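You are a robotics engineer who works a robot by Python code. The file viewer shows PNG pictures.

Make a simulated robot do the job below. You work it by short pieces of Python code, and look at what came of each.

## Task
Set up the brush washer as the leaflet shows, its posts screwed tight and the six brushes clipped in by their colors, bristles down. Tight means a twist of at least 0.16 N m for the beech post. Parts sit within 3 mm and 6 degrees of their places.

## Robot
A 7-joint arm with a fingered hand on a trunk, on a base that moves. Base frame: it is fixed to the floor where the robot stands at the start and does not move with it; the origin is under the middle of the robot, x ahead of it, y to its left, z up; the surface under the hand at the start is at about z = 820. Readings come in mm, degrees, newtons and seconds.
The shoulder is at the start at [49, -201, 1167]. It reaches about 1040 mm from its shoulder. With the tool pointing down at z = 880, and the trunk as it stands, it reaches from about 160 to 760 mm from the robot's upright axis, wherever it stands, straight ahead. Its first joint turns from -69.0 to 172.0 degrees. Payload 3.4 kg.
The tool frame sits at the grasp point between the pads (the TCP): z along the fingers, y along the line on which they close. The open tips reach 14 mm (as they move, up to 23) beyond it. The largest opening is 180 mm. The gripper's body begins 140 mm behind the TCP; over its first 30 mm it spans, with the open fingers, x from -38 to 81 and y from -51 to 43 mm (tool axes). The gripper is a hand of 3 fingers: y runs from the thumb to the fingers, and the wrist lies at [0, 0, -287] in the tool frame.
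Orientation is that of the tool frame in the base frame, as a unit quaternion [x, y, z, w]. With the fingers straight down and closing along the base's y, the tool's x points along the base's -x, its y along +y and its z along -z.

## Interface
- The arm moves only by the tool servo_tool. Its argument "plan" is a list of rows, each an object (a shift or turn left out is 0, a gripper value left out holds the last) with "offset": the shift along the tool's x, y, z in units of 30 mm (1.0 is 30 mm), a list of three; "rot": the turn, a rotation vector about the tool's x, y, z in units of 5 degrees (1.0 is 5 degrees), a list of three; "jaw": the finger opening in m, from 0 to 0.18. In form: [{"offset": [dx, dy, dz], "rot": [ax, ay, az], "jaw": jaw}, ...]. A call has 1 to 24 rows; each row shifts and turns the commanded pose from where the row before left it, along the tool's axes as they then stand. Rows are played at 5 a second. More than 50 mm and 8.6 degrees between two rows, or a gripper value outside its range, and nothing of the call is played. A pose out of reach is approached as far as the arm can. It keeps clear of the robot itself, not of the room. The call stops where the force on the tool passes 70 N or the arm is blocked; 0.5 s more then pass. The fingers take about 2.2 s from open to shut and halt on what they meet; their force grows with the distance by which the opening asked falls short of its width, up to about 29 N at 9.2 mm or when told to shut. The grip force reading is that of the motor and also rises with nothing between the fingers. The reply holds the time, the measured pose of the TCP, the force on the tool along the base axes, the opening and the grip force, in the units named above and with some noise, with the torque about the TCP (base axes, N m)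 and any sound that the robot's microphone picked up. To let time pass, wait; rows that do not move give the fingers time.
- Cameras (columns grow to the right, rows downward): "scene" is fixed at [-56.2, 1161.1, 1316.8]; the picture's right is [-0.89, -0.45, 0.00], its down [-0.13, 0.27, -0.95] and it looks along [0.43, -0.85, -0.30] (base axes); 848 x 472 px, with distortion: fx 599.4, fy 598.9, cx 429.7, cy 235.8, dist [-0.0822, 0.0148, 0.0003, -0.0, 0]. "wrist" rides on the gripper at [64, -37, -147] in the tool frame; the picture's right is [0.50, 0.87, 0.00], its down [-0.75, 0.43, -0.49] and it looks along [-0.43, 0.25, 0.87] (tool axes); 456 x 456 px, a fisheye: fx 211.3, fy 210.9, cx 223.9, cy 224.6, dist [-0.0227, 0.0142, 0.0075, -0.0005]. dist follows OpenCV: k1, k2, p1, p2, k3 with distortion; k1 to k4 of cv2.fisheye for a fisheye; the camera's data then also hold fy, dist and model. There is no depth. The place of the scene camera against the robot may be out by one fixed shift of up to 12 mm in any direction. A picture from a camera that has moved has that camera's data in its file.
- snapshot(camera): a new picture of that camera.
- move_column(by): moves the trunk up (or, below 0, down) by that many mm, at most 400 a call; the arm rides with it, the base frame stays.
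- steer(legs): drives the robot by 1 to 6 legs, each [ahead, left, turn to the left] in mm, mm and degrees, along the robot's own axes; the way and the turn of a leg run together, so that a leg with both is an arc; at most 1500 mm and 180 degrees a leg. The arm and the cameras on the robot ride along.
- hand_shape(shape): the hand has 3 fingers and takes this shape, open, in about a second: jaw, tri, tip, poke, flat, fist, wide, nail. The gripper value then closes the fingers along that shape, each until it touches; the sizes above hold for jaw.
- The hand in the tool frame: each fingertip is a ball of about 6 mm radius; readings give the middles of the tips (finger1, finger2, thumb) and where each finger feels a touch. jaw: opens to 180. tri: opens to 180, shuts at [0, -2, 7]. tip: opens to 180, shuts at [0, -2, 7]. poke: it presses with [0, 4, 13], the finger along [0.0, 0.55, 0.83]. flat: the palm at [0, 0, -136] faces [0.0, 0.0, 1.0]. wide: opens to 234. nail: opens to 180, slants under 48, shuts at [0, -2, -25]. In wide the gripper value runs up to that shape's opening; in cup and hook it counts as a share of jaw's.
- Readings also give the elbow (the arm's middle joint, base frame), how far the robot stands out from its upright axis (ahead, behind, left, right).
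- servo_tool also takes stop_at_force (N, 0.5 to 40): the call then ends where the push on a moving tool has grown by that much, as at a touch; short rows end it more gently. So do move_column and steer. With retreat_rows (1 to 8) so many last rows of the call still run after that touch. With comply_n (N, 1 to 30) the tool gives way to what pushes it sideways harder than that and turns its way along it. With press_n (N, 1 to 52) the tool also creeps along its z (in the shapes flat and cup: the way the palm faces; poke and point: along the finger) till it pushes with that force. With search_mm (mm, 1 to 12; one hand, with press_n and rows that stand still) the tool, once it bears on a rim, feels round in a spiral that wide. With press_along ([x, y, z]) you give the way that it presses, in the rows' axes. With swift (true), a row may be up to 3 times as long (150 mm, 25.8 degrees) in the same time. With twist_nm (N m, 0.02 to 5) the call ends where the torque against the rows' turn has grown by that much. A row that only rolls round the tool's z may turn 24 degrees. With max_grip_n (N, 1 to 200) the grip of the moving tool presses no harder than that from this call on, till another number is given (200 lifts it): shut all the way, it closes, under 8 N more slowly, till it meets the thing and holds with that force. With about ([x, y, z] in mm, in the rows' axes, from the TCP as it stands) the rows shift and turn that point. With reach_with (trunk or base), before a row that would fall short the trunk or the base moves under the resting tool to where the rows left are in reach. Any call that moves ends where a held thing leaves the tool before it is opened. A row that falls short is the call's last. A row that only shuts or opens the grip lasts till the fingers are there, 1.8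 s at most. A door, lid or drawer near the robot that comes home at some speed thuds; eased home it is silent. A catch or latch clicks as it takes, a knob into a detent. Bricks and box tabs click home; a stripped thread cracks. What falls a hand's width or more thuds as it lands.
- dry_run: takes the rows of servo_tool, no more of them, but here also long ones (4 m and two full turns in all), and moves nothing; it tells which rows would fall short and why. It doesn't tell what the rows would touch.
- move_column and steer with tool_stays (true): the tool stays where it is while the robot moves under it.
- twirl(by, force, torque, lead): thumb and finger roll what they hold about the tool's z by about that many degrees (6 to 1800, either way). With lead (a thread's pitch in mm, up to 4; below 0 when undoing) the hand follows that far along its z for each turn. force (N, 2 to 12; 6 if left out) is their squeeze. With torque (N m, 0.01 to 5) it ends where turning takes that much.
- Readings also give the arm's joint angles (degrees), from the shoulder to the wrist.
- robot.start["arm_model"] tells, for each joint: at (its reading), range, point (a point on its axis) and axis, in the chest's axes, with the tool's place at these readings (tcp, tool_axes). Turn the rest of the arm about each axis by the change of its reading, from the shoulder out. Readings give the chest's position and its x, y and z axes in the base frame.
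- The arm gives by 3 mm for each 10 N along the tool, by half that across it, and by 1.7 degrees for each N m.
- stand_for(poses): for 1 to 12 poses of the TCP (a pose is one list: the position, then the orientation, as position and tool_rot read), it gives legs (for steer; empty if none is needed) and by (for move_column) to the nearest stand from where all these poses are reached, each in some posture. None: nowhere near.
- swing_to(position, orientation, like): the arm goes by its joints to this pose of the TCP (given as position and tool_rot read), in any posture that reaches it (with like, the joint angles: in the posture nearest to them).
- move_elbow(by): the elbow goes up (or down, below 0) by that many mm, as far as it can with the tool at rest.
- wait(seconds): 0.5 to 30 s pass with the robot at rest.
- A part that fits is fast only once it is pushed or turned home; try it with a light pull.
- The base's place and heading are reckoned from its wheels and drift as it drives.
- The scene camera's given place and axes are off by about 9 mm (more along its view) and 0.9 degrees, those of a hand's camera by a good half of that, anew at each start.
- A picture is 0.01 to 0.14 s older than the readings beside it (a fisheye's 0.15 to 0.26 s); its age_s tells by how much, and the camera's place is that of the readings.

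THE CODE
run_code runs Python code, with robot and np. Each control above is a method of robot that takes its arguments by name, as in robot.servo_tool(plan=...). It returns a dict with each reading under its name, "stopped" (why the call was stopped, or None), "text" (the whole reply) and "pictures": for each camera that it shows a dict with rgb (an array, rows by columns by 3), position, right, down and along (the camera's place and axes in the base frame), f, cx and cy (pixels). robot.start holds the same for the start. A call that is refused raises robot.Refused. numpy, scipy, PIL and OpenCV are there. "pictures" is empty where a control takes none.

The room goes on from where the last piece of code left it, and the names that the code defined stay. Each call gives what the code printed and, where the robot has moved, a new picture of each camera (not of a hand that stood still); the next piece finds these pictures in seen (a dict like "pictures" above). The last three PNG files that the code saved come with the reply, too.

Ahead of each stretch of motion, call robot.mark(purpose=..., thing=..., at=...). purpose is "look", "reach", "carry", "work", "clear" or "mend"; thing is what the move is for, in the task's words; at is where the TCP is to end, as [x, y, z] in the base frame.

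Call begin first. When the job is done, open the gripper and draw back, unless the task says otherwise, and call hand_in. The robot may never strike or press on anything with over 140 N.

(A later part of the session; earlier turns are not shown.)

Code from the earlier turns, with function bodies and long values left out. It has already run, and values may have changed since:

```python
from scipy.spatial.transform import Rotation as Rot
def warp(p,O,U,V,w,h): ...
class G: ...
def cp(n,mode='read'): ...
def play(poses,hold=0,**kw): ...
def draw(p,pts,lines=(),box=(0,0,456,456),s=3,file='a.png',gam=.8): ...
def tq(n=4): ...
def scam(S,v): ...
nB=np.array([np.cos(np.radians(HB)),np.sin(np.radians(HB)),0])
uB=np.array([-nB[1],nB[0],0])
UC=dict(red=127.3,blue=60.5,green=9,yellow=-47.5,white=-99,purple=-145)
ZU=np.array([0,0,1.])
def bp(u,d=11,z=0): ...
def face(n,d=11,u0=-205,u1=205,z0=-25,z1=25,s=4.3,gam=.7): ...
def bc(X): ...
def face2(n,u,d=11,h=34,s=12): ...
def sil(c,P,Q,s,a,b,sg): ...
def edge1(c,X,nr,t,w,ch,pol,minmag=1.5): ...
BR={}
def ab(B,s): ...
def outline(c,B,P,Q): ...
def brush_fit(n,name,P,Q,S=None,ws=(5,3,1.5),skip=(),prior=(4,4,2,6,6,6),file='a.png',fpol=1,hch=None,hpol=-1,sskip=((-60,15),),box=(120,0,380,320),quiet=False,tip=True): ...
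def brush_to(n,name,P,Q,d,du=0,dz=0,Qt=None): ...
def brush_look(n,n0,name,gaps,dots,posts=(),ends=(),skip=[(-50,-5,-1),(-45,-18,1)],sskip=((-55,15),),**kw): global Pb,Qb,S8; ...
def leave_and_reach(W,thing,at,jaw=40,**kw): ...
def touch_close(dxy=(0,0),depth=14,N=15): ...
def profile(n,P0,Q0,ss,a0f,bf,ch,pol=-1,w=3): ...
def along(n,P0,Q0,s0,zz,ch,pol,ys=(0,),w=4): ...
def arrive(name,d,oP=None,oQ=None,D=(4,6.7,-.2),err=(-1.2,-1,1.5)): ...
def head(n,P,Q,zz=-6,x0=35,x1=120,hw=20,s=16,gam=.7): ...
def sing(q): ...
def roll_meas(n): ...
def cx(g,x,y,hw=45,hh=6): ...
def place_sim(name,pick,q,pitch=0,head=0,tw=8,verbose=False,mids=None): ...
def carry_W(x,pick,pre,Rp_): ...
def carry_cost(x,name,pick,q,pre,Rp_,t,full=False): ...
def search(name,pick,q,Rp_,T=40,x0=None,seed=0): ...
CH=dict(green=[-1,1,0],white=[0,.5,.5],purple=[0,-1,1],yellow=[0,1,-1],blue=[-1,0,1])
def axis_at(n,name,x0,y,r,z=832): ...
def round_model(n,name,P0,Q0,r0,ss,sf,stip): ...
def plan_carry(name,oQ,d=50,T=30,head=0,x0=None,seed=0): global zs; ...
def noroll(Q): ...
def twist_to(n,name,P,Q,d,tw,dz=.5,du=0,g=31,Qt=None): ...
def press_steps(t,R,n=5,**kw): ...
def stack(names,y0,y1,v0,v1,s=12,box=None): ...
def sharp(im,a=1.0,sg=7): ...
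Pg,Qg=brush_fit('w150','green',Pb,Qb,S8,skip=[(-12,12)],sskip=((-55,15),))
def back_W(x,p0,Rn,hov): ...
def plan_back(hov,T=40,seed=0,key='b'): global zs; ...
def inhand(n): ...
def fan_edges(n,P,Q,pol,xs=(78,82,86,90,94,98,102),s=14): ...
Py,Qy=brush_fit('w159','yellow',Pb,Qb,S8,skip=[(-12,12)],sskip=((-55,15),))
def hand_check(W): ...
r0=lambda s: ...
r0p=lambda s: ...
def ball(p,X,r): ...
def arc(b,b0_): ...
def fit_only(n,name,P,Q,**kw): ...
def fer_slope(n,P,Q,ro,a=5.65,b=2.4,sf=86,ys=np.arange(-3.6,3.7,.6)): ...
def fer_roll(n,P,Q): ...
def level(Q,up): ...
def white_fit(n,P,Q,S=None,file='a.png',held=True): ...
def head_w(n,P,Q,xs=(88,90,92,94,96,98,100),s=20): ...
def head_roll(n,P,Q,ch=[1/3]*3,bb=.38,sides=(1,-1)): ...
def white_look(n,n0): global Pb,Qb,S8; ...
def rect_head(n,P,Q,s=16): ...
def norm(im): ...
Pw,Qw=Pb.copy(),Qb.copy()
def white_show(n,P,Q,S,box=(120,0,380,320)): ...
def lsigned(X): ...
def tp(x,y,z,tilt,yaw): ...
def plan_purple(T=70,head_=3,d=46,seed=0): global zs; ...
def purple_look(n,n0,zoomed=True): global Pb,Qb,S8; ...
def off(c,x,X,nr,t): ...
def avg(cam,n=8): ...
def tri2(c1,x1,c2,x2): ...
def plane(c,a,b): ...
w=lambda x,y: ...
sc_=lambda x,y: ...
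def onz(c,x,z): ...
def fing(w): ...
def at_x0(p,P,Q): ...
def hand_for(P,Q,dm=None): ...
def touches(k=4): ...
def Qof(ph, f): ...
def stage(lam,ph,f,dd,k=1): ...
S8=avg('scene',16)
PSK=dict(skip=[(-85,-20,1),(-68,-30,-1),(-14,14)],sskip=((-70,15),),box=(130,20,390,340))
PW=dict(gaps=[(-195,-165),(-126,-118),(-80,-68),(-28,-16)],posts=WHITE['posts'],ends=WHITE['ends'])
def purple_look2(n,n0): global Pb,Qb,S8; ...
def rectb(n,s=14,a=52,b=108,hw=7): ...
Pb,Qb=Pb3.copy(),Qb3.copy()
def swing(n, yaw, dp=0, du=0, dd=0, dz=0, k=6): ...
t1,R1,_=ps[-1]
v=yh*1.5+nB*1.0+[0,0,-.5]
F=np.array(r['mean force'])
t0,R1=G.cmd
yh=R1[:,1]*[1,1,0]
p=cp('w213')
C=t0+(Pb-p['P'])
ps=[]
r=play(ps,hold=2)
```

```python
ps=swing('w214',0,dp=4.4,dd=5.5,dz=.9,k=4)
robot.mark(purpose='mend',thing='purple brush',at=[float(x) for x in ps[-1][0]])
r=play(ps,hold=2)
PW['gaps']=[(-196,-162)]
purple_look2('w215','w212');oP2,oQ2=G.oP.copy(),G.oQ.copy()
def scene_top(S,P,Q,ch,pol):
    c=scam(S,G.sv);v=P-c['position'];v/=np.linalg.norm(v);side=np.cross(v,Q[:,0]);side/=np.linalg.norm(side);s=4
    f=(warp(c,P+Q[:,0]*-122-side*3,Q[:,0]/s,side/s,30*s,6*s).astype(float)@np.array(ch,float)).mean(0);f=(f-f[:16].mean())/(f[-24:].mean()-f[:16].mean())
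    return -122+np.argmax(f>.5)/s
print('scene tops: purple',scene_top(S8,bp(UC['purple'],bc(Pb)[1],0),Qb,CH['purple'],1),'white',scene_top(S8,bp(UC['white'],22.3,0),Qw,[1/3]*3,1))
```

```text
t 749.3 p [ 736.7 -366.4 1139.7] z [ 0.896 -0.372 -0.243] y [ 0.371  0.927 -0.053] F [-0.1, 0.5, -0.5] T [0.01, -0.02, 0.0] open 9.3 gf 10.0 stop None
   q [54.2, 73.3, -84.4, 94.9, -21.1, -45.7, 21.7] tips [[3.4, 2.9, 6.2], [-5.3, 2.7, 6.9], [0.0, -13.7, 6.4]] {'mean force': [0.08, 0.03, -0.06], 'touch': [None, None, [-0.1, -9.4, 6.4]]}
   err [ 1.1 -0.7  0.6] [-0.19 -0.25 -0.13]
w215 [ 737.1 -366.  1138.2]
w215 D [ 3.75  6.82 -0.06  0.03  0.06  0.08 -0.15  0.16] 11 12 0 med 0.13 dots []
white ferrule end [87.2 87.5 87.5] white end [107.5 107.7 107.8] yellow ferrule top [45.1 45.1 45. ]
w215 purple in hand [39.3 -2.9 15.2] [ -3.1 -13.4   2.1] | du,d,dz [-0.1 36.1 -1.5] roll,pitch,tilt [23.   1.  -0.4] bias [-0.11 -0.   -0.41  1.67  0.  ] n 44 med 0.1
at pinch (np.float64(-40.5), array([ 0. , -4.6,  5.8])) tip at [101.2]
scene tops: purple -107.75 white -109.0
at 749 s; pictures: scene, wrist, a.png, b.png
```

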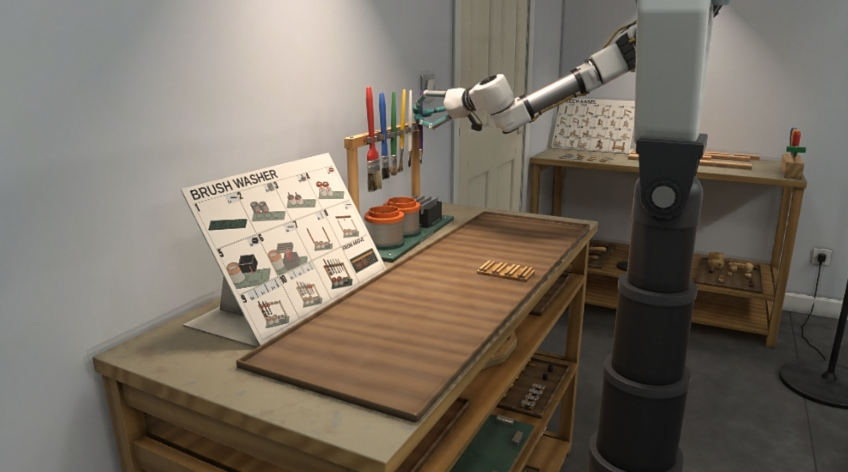

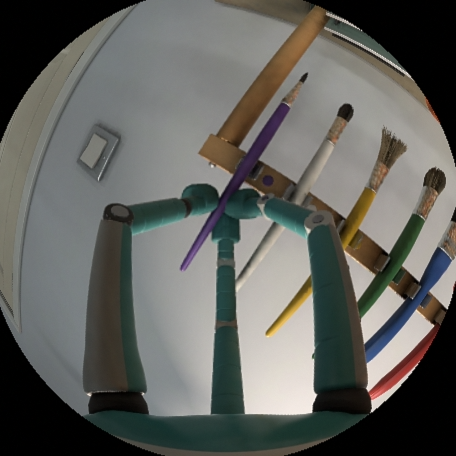

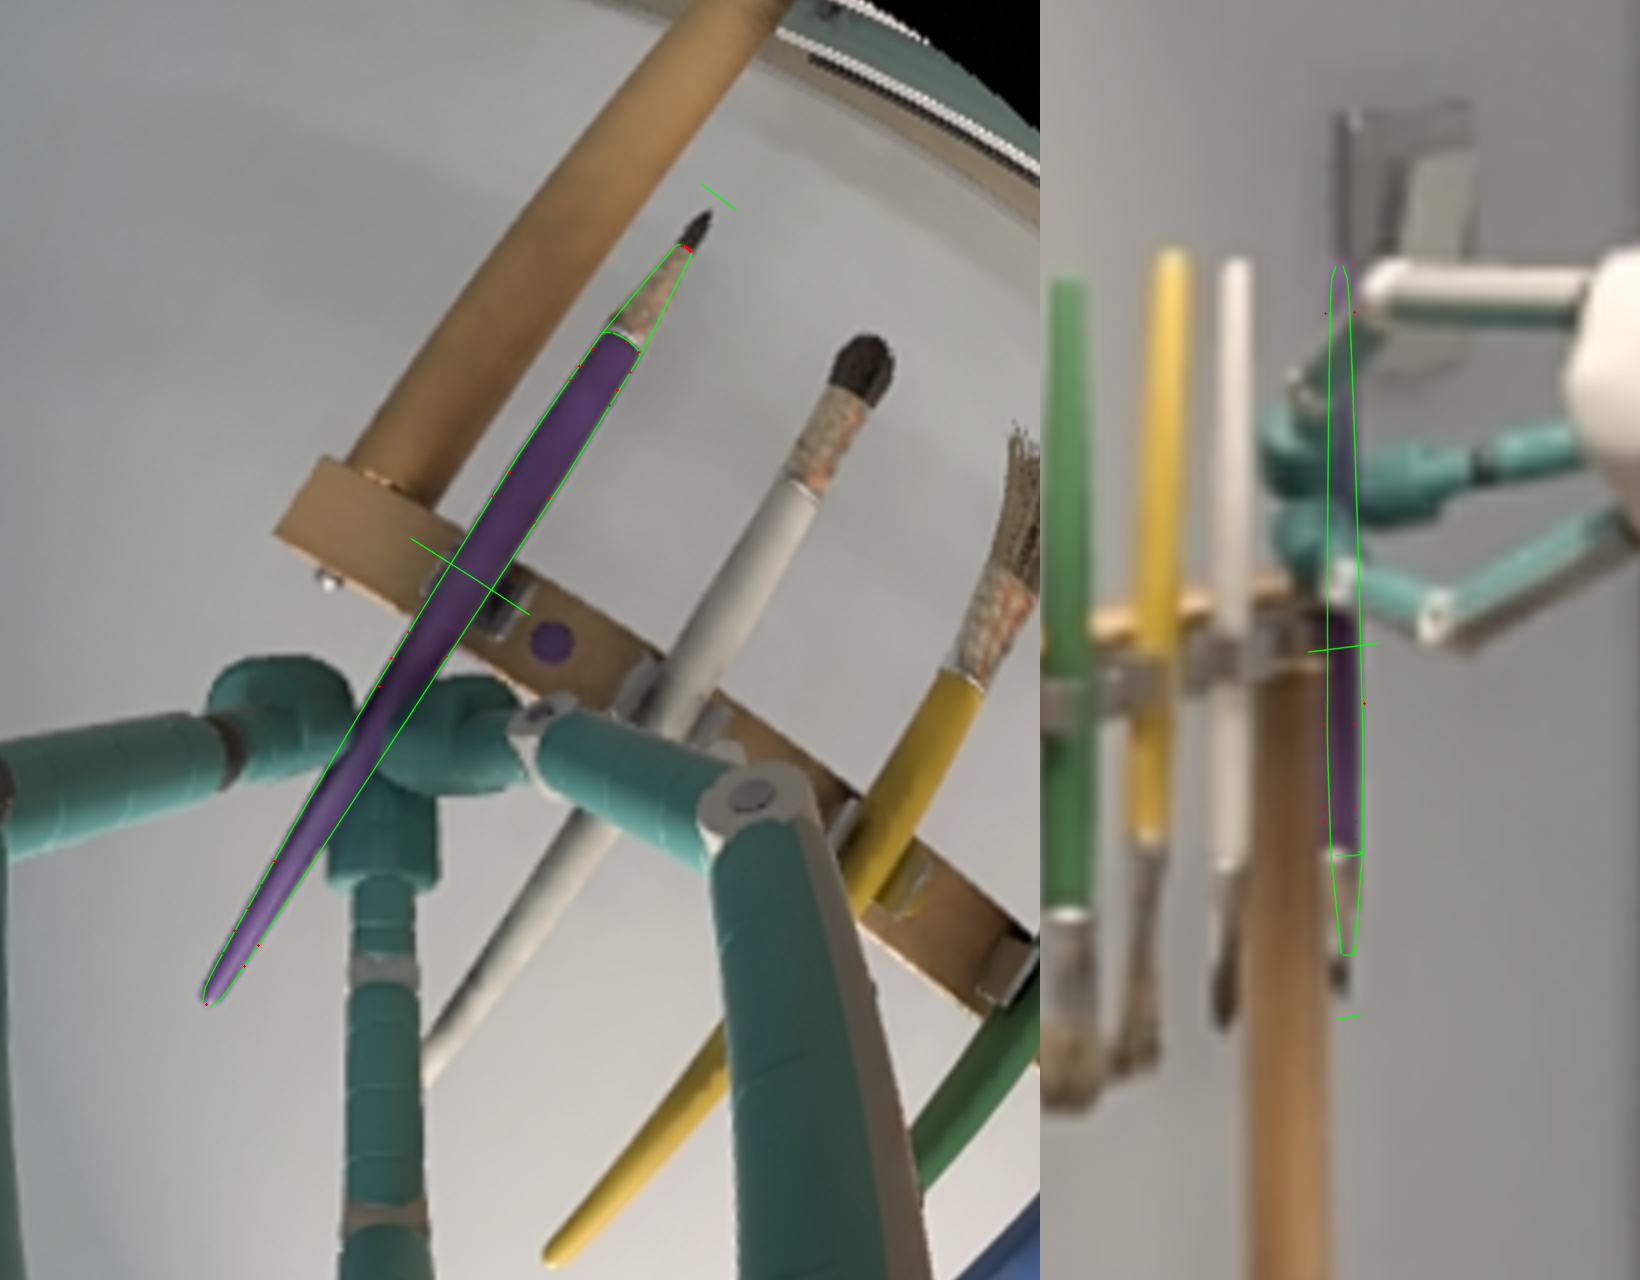

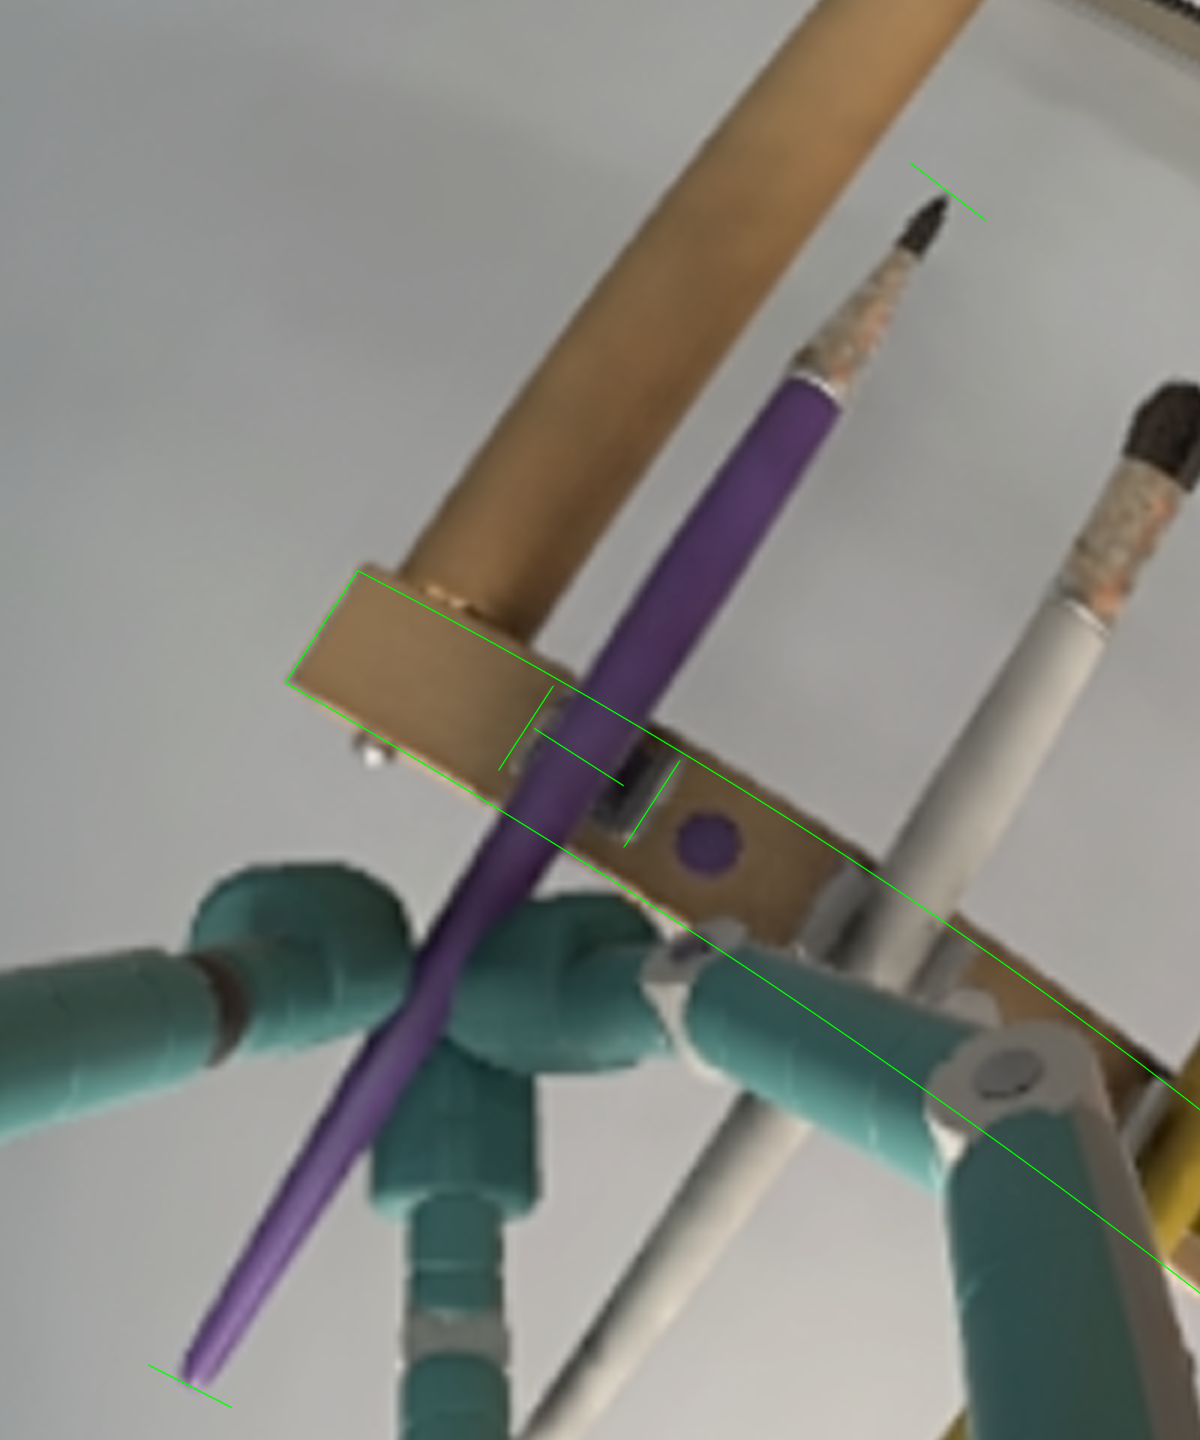

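```python
import inspect
print(G.cmd)
r=robot.snapshot(camera='scene')
from PIL import Image
Image.fromarray(r['pictures']['scene']['rgb']).save('s.png')
r=robot.snapshot(camera='wrist')
Image.fromarray(r['pictures']['wrist']['rgb']).resize((912,912),Image.LANCZOS).save('w.png')
print(r['text'])
```

```text
(array([ 735.58773273, -365.65982998, 1139.05418197]), array([[-0.24902625,  0.36862558,  0.89560098],
       [ 0.04489858,  0.92813292, -0.36953132],
       [-0.96745545, -0.05181179, -0.24768023]]))
taken
at 749 s; pictures: s.png, w.png
```

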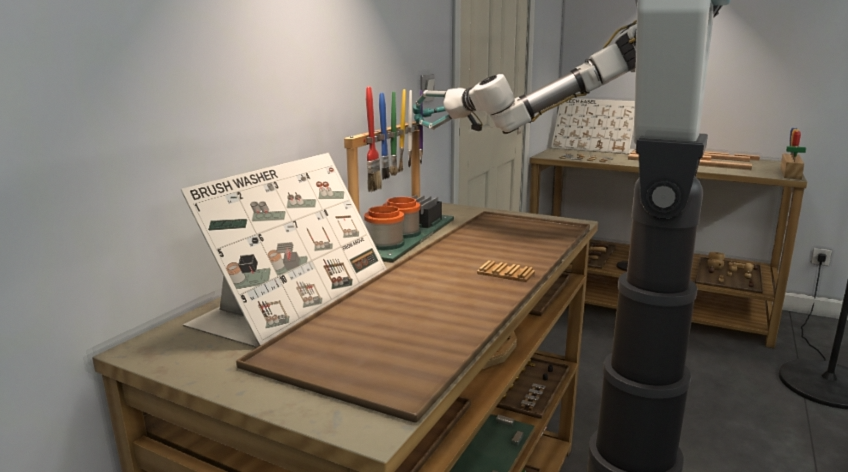

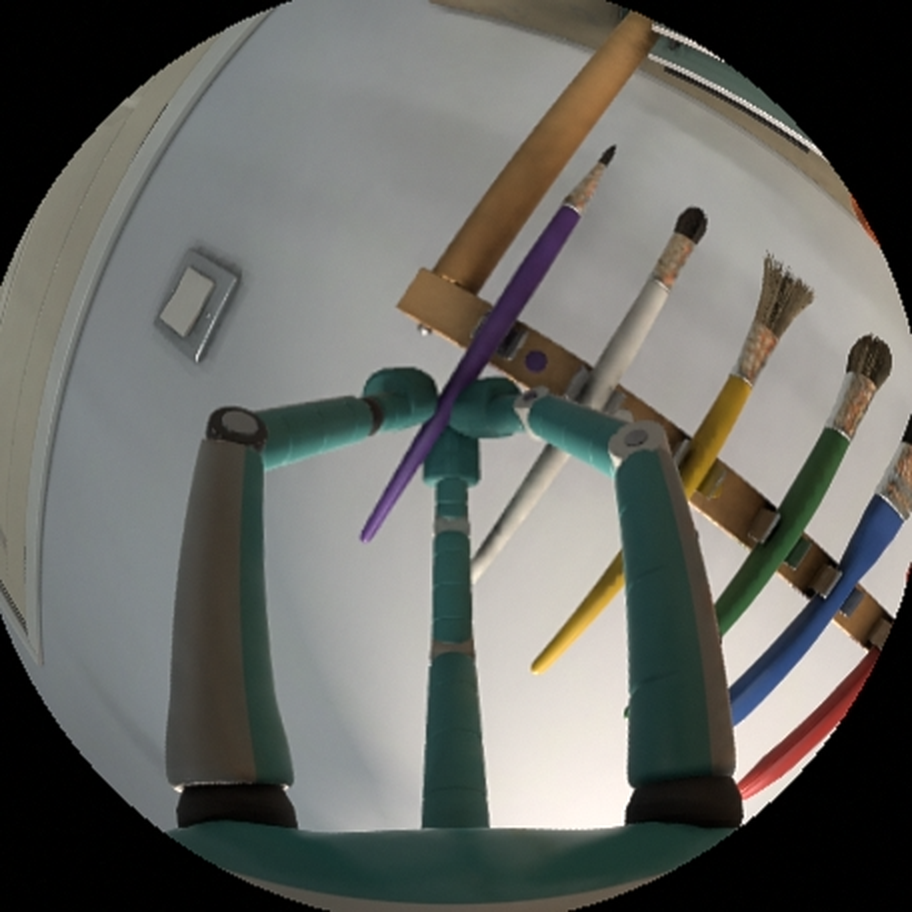

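```python
t0,R0_=G.cmd
tgt=t0+nB*15.6-ZU*1.4
robot.mark(purpose='work',thing='purple brush',at=[float(x) for x in tgt])
ps=[(t0-ZU*1.4,R0_,None)]+[(t0-ZU*1.4+nB*s,R0_,None) for s in (2.5,5.5,8.5,11,12.8,14.1,15.0,15.6)]
r=play(ps,hold=3,stop_at_force=3.5)
print(r.get('heard'));print(r['text'])
purple_look2('w216','w215')
```

```text
t 751.9 p [ 752.1 -365.3 1136.8] z [ 0.896 -0.372 -0.243] y [ 0.371  0.927 -0.053] F [-0.8, 0.1, -1.0] T [0.01, 0.0, 0.02] open 9.3 gf 9.7 stop None
   q [54.8, 71.1, -84.0, 92.4, -20.3, -45.0, 20.6] tips [[3.4, 2.9, 6.2], [-5.3, 2.7, 6.9], [0.0, -13.7, 6.4]] {'mean force': [0.02, -0.06, -0.87], 'touch': [None, None, [0.6, -9.0, 5.9]]}
   err [ 1.  -0.8 -0.9] [-0.19 -0.25 -0.13]
None
time_s: 751.9
position: [752.1, -365.3, 1136.8]
tool_rot: [0.133, 0.777, -0.137, 0.6]
force: [-0.8, 0.1, -1.0]
mean force: [0.02, -0.06, -0.87]
wrist_torque: [0.01, 0.0, 0.02]
opening: 9.3
gripper_force: 9.7
shape: jaw
fingertips: [[3.4, 2.9, 6.2], [-5.3, 2.7, 6.9], [0.0, -13.7, 6.4]]
touch: [-, -, [0.6, -9.0, 5.9]]
joint angles: [54.8, 71.1, -84.0, 92.4, -20.3, -45.0, 20.6]
elbow: [169.1, -369.4, 1319.5]
joints allow a turn about the tool's z of: [360.0, -220.0]
trunk travel left (down, up): [-513.0, 29.0]
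robot x, y, heading: [22.5, 188.3, -0.2]
stands out: [749.0, 277.0, 270.0, 631.0]
chest position: [23.8, 179.8, 1407.4]
chest axes: [[1.0, -0.0026, -0.0029], [0.0026, 1.0, 0.0061], [0.0029, -0.0061, 1.0]]
w216 [ 752.5 -363.4 1136.2]
w216 D [ 3.37  6.23  0.22 -0.06  0.08  0.05 -0.17  0.05] 11 12 0 med 0.21 dots []
white ferrule end [86.6 87.  87. ] white end [106.6 107.  107.1] yellow ferrule top [44.9 44.8 45. ]
w216 purple in hand [35.7 -2.6 16.4] [-3.5 -9.6  1.4] | du,d,dz [-0.5 19.  -0.5] roll,pitch,tilt [22.7  4.9 -0.2] bias [ 0.05  0.   -0.1  -2.05  0.  ] n 42 med 0.13
at pinch (np.float64(-36.3), array([ 0. , -3.7, 10.4])) tip at [nan]
at 752 s; pictures: scene, wrist, a.png, b.png
```

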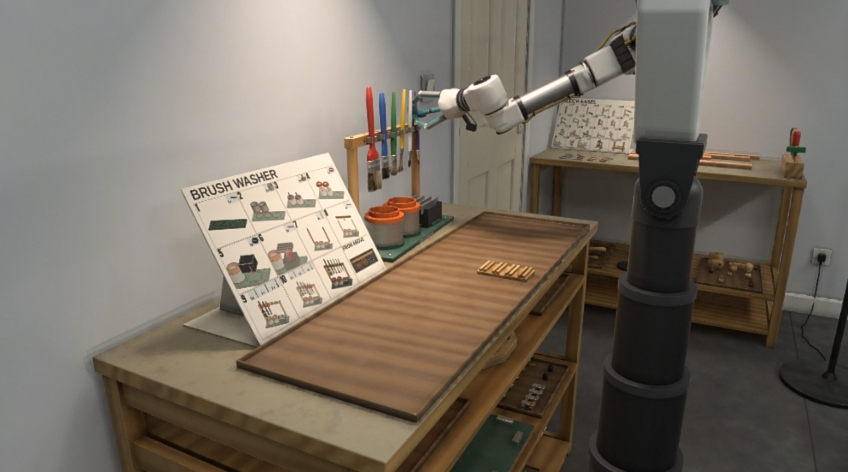

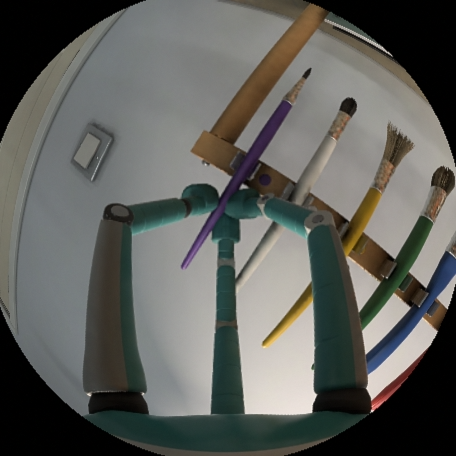

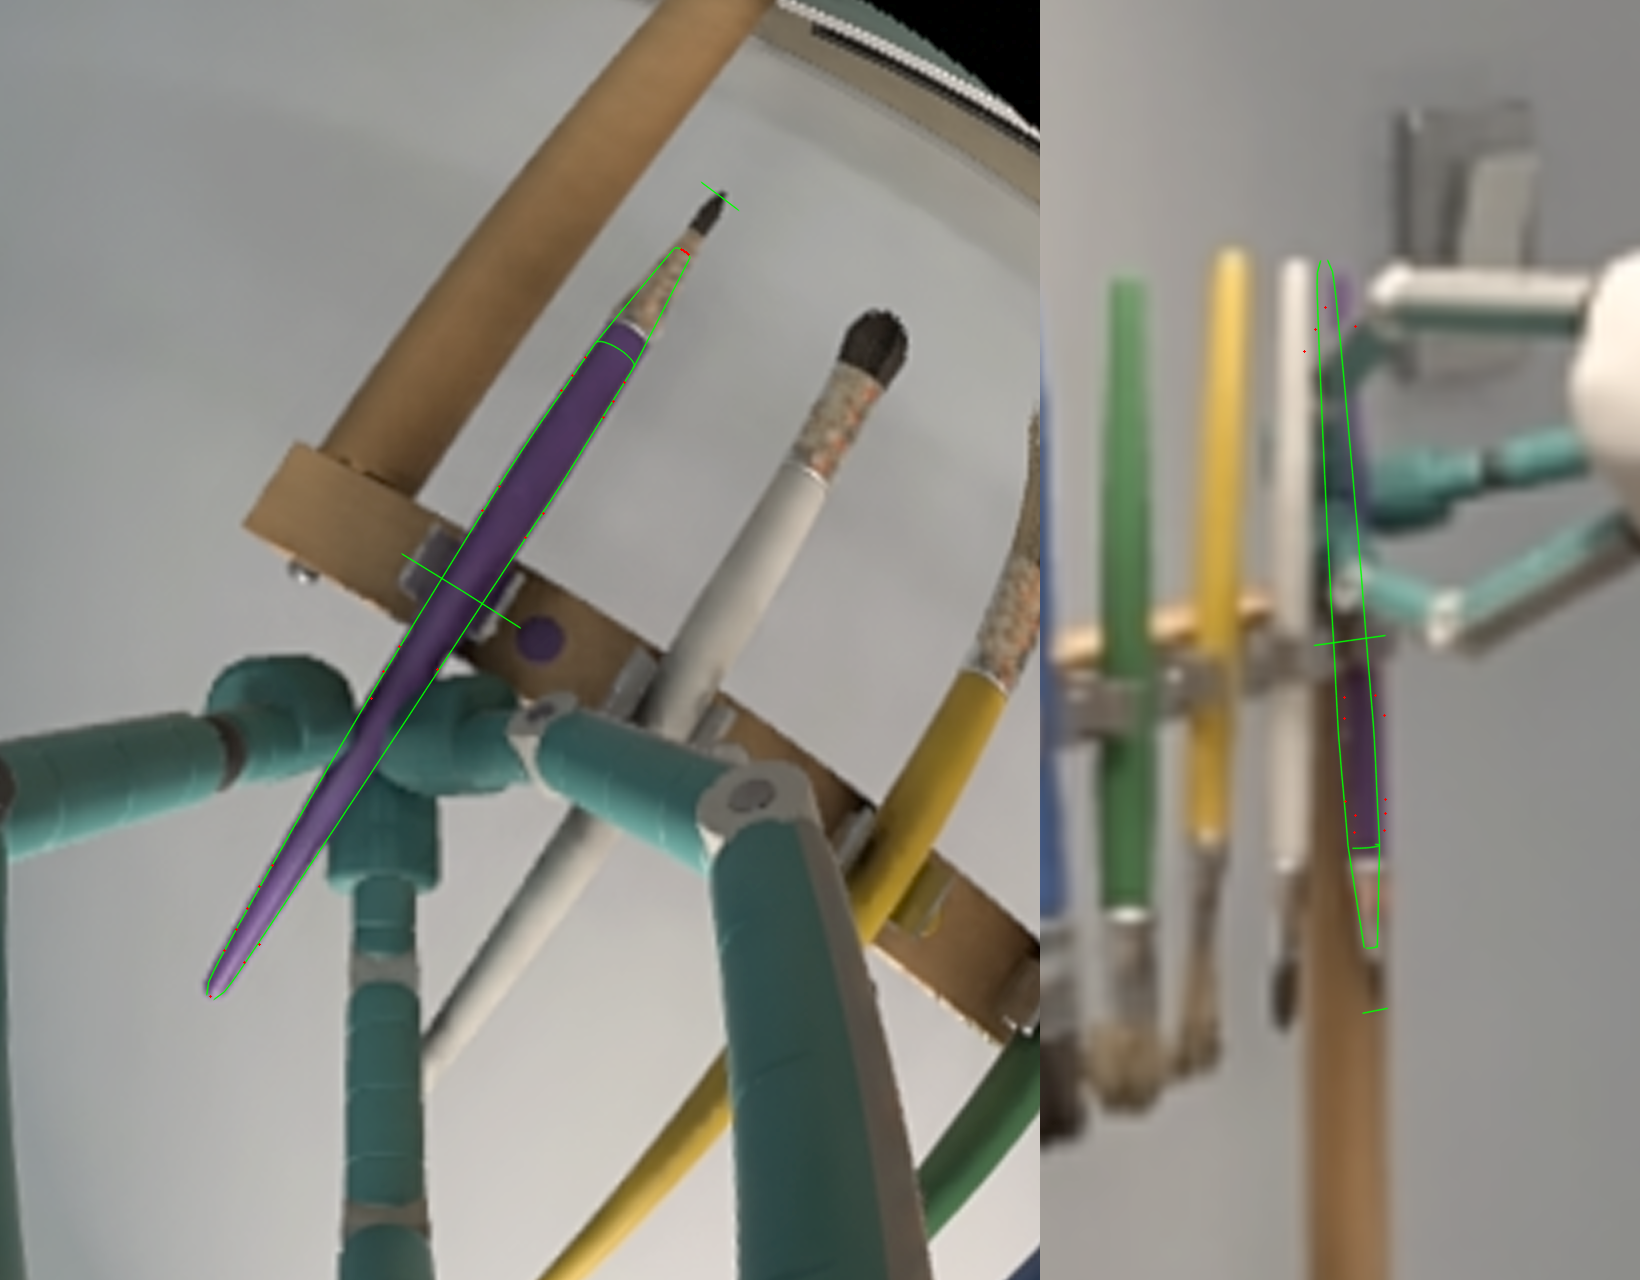

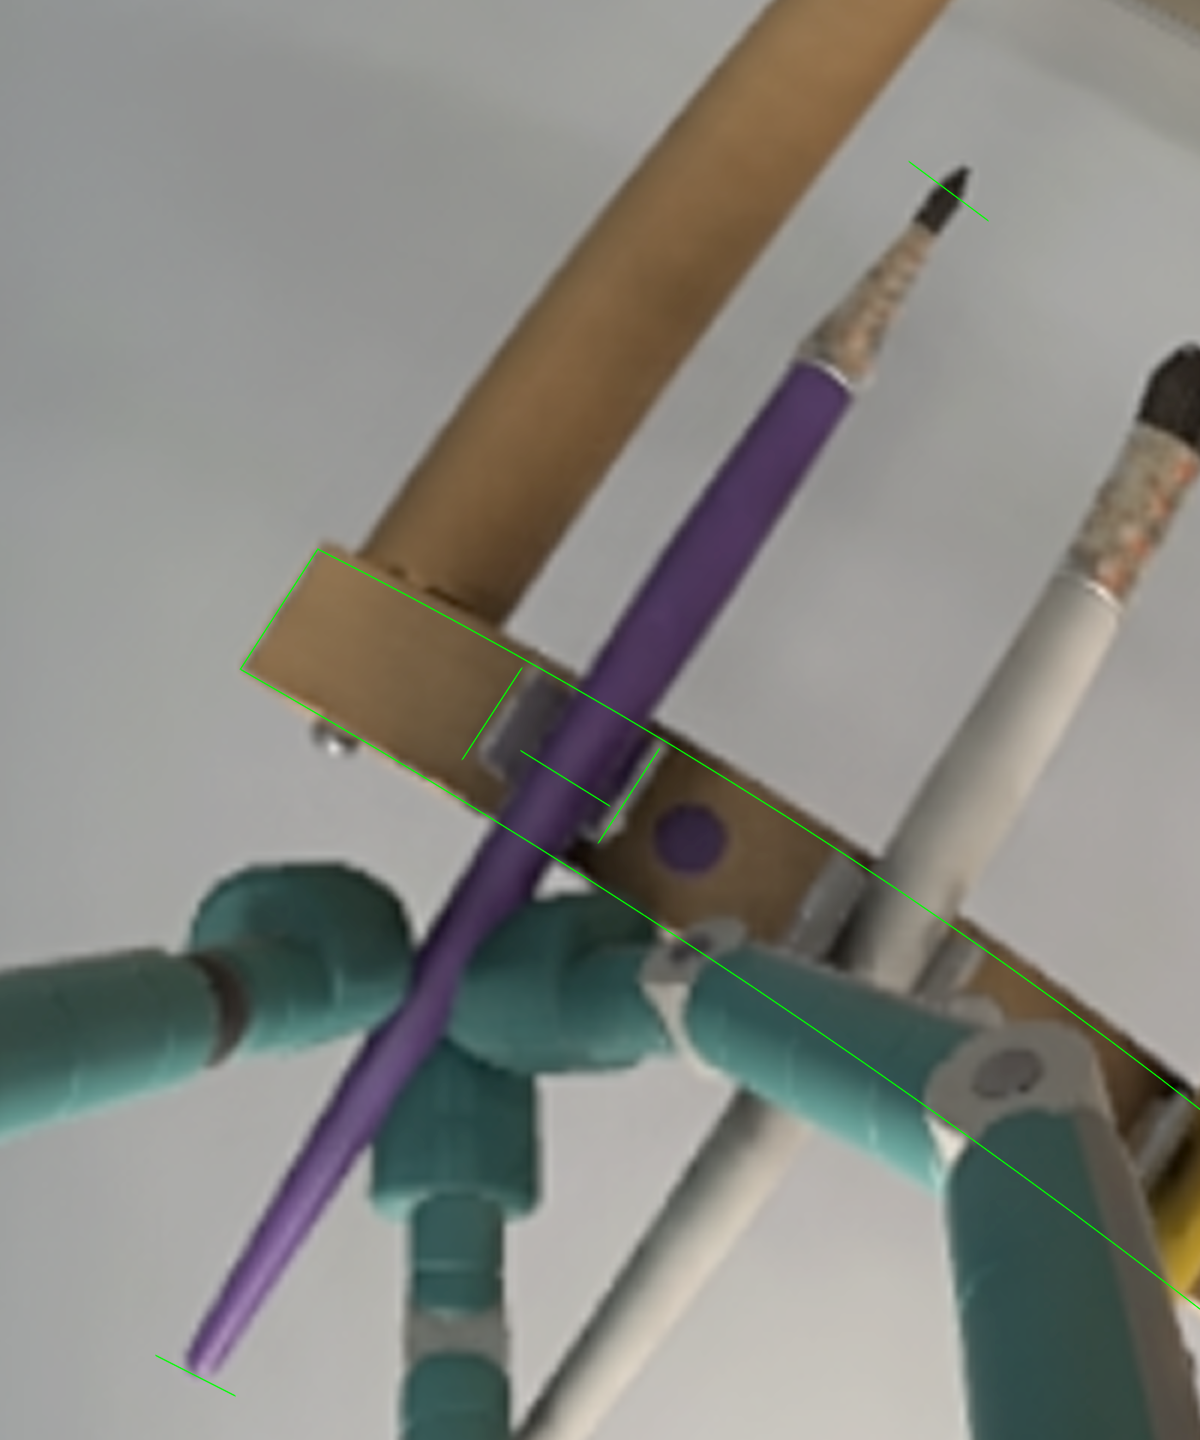

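```python
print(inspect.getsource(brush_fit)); print(PSK)
p=cp('w216')
for dpit in (0,1.5,3):
    P0=p['P']+p['R']@oP2; Q0=p['R']@oQ2
    pin=P0+Q0@[-41,0,0]
    d_=Rot.from_rotvec(uB*np.radians(dpit)).as_matrix()
    P1=pin+d_@(P0-pin);Q1=d_@Q0
    print(dpit,bc(P1).round(1))
    Pb,Qb=brush_fit('w216','purple',P1,Q1,S8,prior=(1,1,1,6,2,2),**PSK)
```

```text
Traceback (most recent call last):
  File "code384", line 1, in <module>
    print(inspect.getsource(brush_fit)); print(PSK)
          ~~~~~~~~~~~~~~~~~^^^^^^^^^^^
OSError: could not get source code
at 752 s; pictures: none, as the robot has not moved
```

```python
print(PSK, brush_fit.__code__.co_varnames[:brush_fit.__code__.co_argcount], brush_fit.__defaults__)
p=cp('w216')
for dpit in (-3,0,3):
    P0=p['P']+p['R']@oP2; Q0=p['R']@oQ2
    pin=P0+Q0@[-41,0,0]
    d_=Rot.from_rotvec(uB*np.radians(dpit)).as_matrix()
    P1=pin+d_@(P0-pin);Q1=d_@Q0
    print(dpit,np.round(bc(P1),1))
    Pb,Qb=brush_fit('w216','purple',P1,Q1,S8,prior=(1,1,1,6,2,2),**PSK)
```

```text
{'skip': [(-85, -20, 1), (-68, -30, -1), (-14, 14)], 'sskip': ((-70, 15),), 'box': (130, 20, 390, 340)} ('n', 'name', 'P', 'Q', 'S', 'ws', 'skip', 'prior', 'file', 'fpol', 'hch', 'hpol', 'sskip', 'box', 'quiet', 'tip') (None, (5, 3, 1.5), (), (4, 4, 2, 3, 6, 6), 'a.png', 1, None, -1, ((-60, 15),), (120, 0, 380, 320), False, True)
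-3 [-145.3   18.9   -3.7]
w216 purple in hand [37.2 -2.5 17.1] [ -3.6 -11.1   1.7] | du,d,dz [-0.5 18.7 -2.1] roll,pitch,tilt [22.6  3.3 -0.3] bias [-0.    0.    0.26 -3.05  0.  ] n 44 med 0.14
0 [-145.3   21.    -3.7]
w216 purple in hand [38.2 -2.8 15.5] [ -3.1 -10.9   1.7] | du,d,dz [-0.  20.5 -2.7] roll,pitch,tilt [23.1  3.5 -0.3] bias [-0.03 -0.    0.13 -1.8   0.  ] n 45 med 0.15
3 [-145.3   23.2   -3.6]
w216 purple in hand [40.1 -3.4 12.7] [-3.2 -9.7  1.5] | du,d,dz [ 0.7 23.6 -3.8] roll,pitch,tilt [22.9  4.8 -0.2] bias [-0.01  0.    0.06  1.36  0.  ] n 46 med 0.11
at 752 s; pictures: a.png
```

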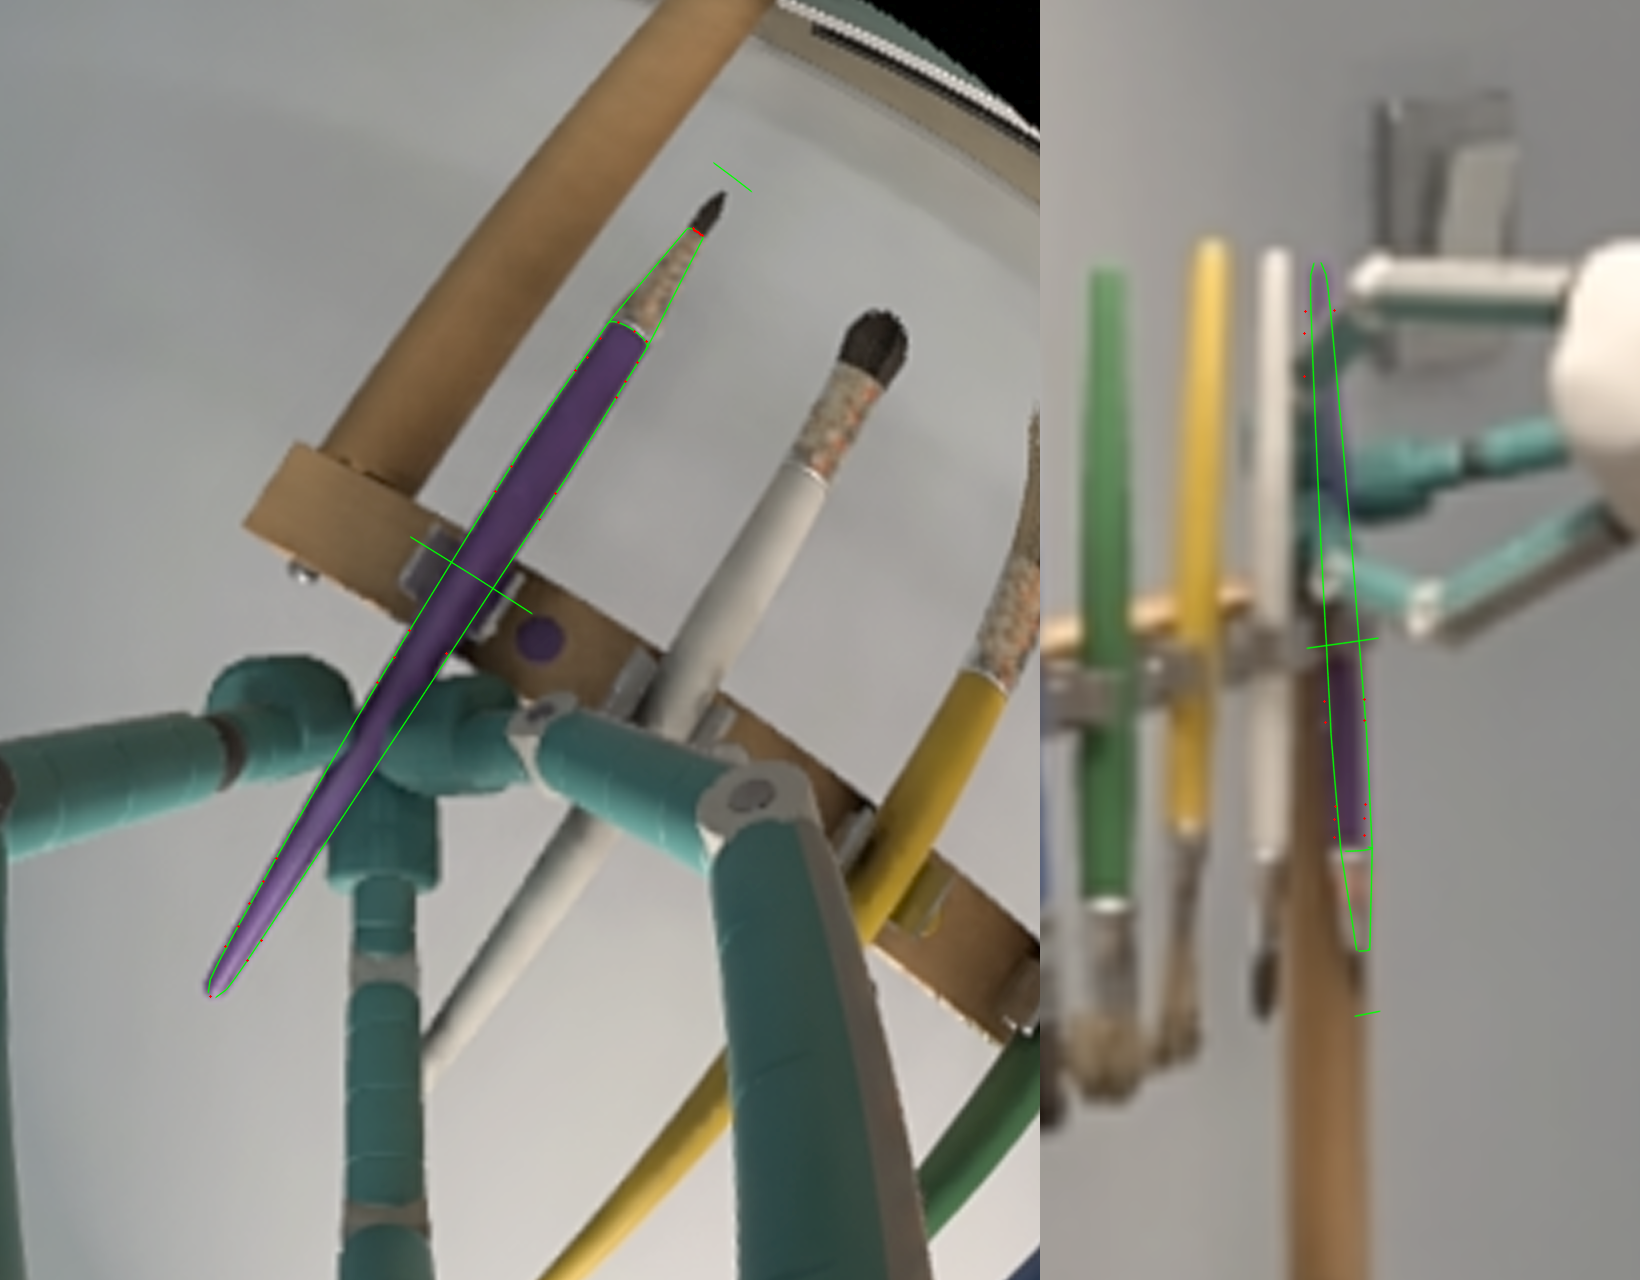

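```python
for nm,P_,Q_ in (('w',Pw,Qw),('y',Py,Qy),('g',Pg,Qg)):
    print(nm,np.round(bc(P_),1),Q_[:,0].round(3))
print([k for k in G.pics.keys()][-45:])
for k in list(G.pics.keys())[-45:]:
    q=G.pics[k]
    if 'tp' in q: print(k,np.round(bc(q['tp']+np.array([4.3,6.2,.3])),1),q['tR'][:,2].round(2), k in G.D)
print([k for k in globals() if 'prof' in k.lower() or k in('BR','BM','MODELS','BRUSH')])
```

```text
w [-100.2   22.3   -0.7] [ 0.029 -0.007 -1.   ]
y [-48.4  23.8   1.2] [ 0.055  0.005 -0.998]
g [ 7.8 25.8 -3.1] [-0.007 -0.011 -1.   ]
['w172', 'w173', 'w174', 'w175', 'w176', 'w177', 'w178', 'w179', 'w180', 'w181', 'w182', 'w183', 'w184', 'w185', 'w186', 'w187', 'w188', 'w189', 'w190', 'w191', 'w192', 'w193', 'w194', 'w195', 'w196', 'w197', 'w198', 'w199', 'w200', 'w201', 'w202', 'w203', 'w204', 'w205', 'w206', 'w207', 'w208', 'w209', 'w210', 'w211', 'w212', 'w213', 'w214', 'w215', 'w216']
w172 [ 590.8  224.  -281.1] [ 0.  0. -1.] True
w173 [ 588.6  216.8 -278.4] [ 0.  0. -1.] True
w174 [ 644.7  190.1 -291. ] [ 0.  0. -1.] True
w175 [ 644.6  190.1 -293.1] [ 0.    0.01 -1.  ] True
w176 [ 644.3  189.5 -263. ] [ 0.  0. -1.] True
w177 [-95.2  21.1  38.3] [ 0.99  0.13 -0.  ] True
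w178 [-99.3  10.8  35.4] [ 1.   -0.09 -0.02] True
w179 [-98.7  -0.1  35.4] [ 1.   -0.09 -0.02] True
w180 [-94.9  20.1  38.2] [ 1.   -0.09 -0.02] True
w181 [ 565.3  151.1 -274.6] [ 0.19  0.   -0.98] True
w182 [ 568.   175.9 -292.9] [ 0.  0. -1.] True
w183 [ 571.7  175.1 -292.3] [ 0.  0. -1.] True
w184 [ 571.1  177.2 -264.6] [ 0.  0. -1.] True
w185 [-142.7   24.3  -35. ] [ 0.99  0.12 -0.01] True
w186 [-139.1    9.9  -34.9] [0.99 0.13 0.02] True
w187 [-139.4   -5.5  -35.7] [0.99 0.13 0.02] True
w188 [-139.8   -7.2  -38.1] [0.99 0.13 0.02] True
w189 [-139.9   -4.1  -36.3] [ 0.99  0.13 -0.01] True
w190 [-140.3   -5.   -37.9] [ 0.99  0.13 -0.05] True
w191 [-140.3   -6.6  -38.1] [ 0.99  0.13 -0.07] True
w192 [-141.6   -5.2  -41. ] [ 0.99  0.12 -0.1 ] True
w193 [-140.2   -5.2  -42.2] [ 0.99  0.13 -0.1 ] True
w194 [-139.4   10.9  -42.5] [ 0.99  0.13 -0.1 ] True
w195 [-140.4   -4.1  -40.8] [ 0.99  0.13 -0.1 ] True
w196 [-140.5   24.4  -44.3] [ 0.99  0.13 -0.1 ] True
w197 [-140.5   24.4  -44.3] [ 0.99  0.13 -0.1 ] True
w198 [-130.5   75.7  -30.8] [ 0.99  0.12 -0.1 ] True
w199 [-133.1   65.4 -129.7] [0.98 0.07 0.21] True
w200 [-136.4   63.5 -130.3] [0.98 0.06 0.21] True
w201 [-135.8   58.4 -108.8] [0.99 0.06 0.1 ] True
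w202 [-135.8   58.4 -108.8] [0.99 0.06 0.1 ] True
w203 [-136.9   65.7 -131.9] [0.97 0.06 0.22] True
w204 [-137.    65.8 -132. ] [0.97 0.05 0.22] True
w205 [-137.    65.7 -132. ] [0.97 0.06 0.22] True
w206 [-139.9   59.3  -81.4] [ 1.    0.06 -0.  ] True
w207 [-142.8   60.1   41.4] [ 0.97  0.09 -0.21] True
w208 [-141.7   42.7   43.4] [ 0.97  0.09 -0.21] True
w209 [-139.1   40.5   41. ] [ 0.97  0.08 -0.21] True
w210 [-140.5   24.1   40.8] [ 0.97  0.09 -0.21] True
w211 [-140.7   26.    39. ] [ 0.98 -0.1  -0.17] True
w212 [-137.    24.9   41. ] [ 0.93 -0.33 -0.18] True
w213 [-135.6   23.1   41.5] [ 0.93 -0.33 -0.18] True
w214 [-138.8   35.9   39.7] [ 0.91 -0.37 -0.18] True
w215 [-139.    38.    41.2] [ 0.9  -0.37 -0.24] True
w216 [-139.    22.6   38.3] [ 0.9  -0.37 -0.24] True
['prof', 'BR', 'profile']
at 752 s; pictures: none, as the robot has not moved
```

```python
print(BR['purple'] if len(str(BR['purple']))<1500 else list(BR['purple'].keys()))
print(G.pics['w216'].keys(), G.pics['w216']['rgb'].dtype)
print(cp('w216').keys())
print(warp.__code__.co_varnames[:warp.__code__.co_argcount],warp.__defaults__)
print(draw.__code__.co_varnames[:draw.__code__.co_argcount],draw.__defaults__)
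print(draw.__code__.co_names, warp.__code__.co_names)
ks=['w182','w183','w184','w185','w186','w194','w195','w199','w203','w206','w207','w210','w212','w215','w216']
ims=[Image.fromarray(np.clip(G.pics[k]['rgb'],0,255).astype(np.uint8)) for k in ks]
W=Image.new('RGB',(456*5,456*3))
for i,im in enumerate(ims): W.paste(im,((i%5)*456,(i//5)*456))
W.save('a.png')
```

```text
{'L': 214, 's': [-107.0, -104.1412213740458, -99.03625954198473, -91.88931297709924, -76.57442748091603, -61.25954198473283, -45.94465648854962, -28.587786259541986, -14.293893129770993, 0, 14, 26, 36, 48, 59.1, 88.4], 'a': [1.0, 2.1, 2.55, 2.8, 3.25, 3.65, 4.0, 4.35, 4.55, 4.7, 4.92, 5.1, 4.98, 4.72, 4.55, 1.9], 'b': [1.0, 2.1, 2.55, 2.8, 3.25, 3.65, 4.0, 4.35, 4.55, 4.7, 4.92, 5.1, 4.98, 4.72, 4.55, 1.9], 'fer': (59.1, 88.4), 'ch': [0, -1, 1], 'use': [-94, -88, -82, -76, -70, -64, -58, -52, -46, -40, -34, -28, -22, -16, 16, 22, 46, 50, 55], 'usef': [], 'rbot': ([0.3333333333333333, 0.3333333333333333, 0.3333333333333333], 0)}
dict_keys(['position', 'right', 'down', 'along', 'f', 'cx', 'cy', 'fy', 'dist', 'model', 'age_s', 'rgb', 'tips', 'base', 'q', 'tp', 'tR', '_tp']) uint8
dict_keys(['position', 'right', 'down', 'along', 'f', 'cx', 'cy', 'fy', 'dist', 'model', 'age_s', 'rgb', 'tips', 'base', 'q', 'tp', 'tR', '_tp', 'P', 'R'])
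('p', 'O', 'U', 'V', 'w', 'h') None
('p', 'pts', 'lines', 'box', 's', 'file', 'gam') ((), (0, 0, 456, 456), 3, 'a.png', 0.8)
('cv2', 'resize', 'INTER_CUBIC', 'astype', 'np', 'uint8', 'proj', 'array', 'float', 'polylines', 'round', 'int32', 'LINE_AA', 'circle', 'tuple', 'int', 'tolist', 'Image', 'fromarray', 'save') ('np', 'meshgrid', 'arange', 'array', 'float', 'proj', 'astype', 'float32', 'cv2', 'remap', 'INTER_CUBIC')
at 752 s; pictures: none, as the robot has not moved
```

View a.png

```text
The path a.png is not an absolute path, it should start with `/`. Maybe you meant /a.png?
```

```python
W.resize((1900,1140),Image.LANCZOS).save('c.png')
```

```text
at 752 s; pictures: c.png
```

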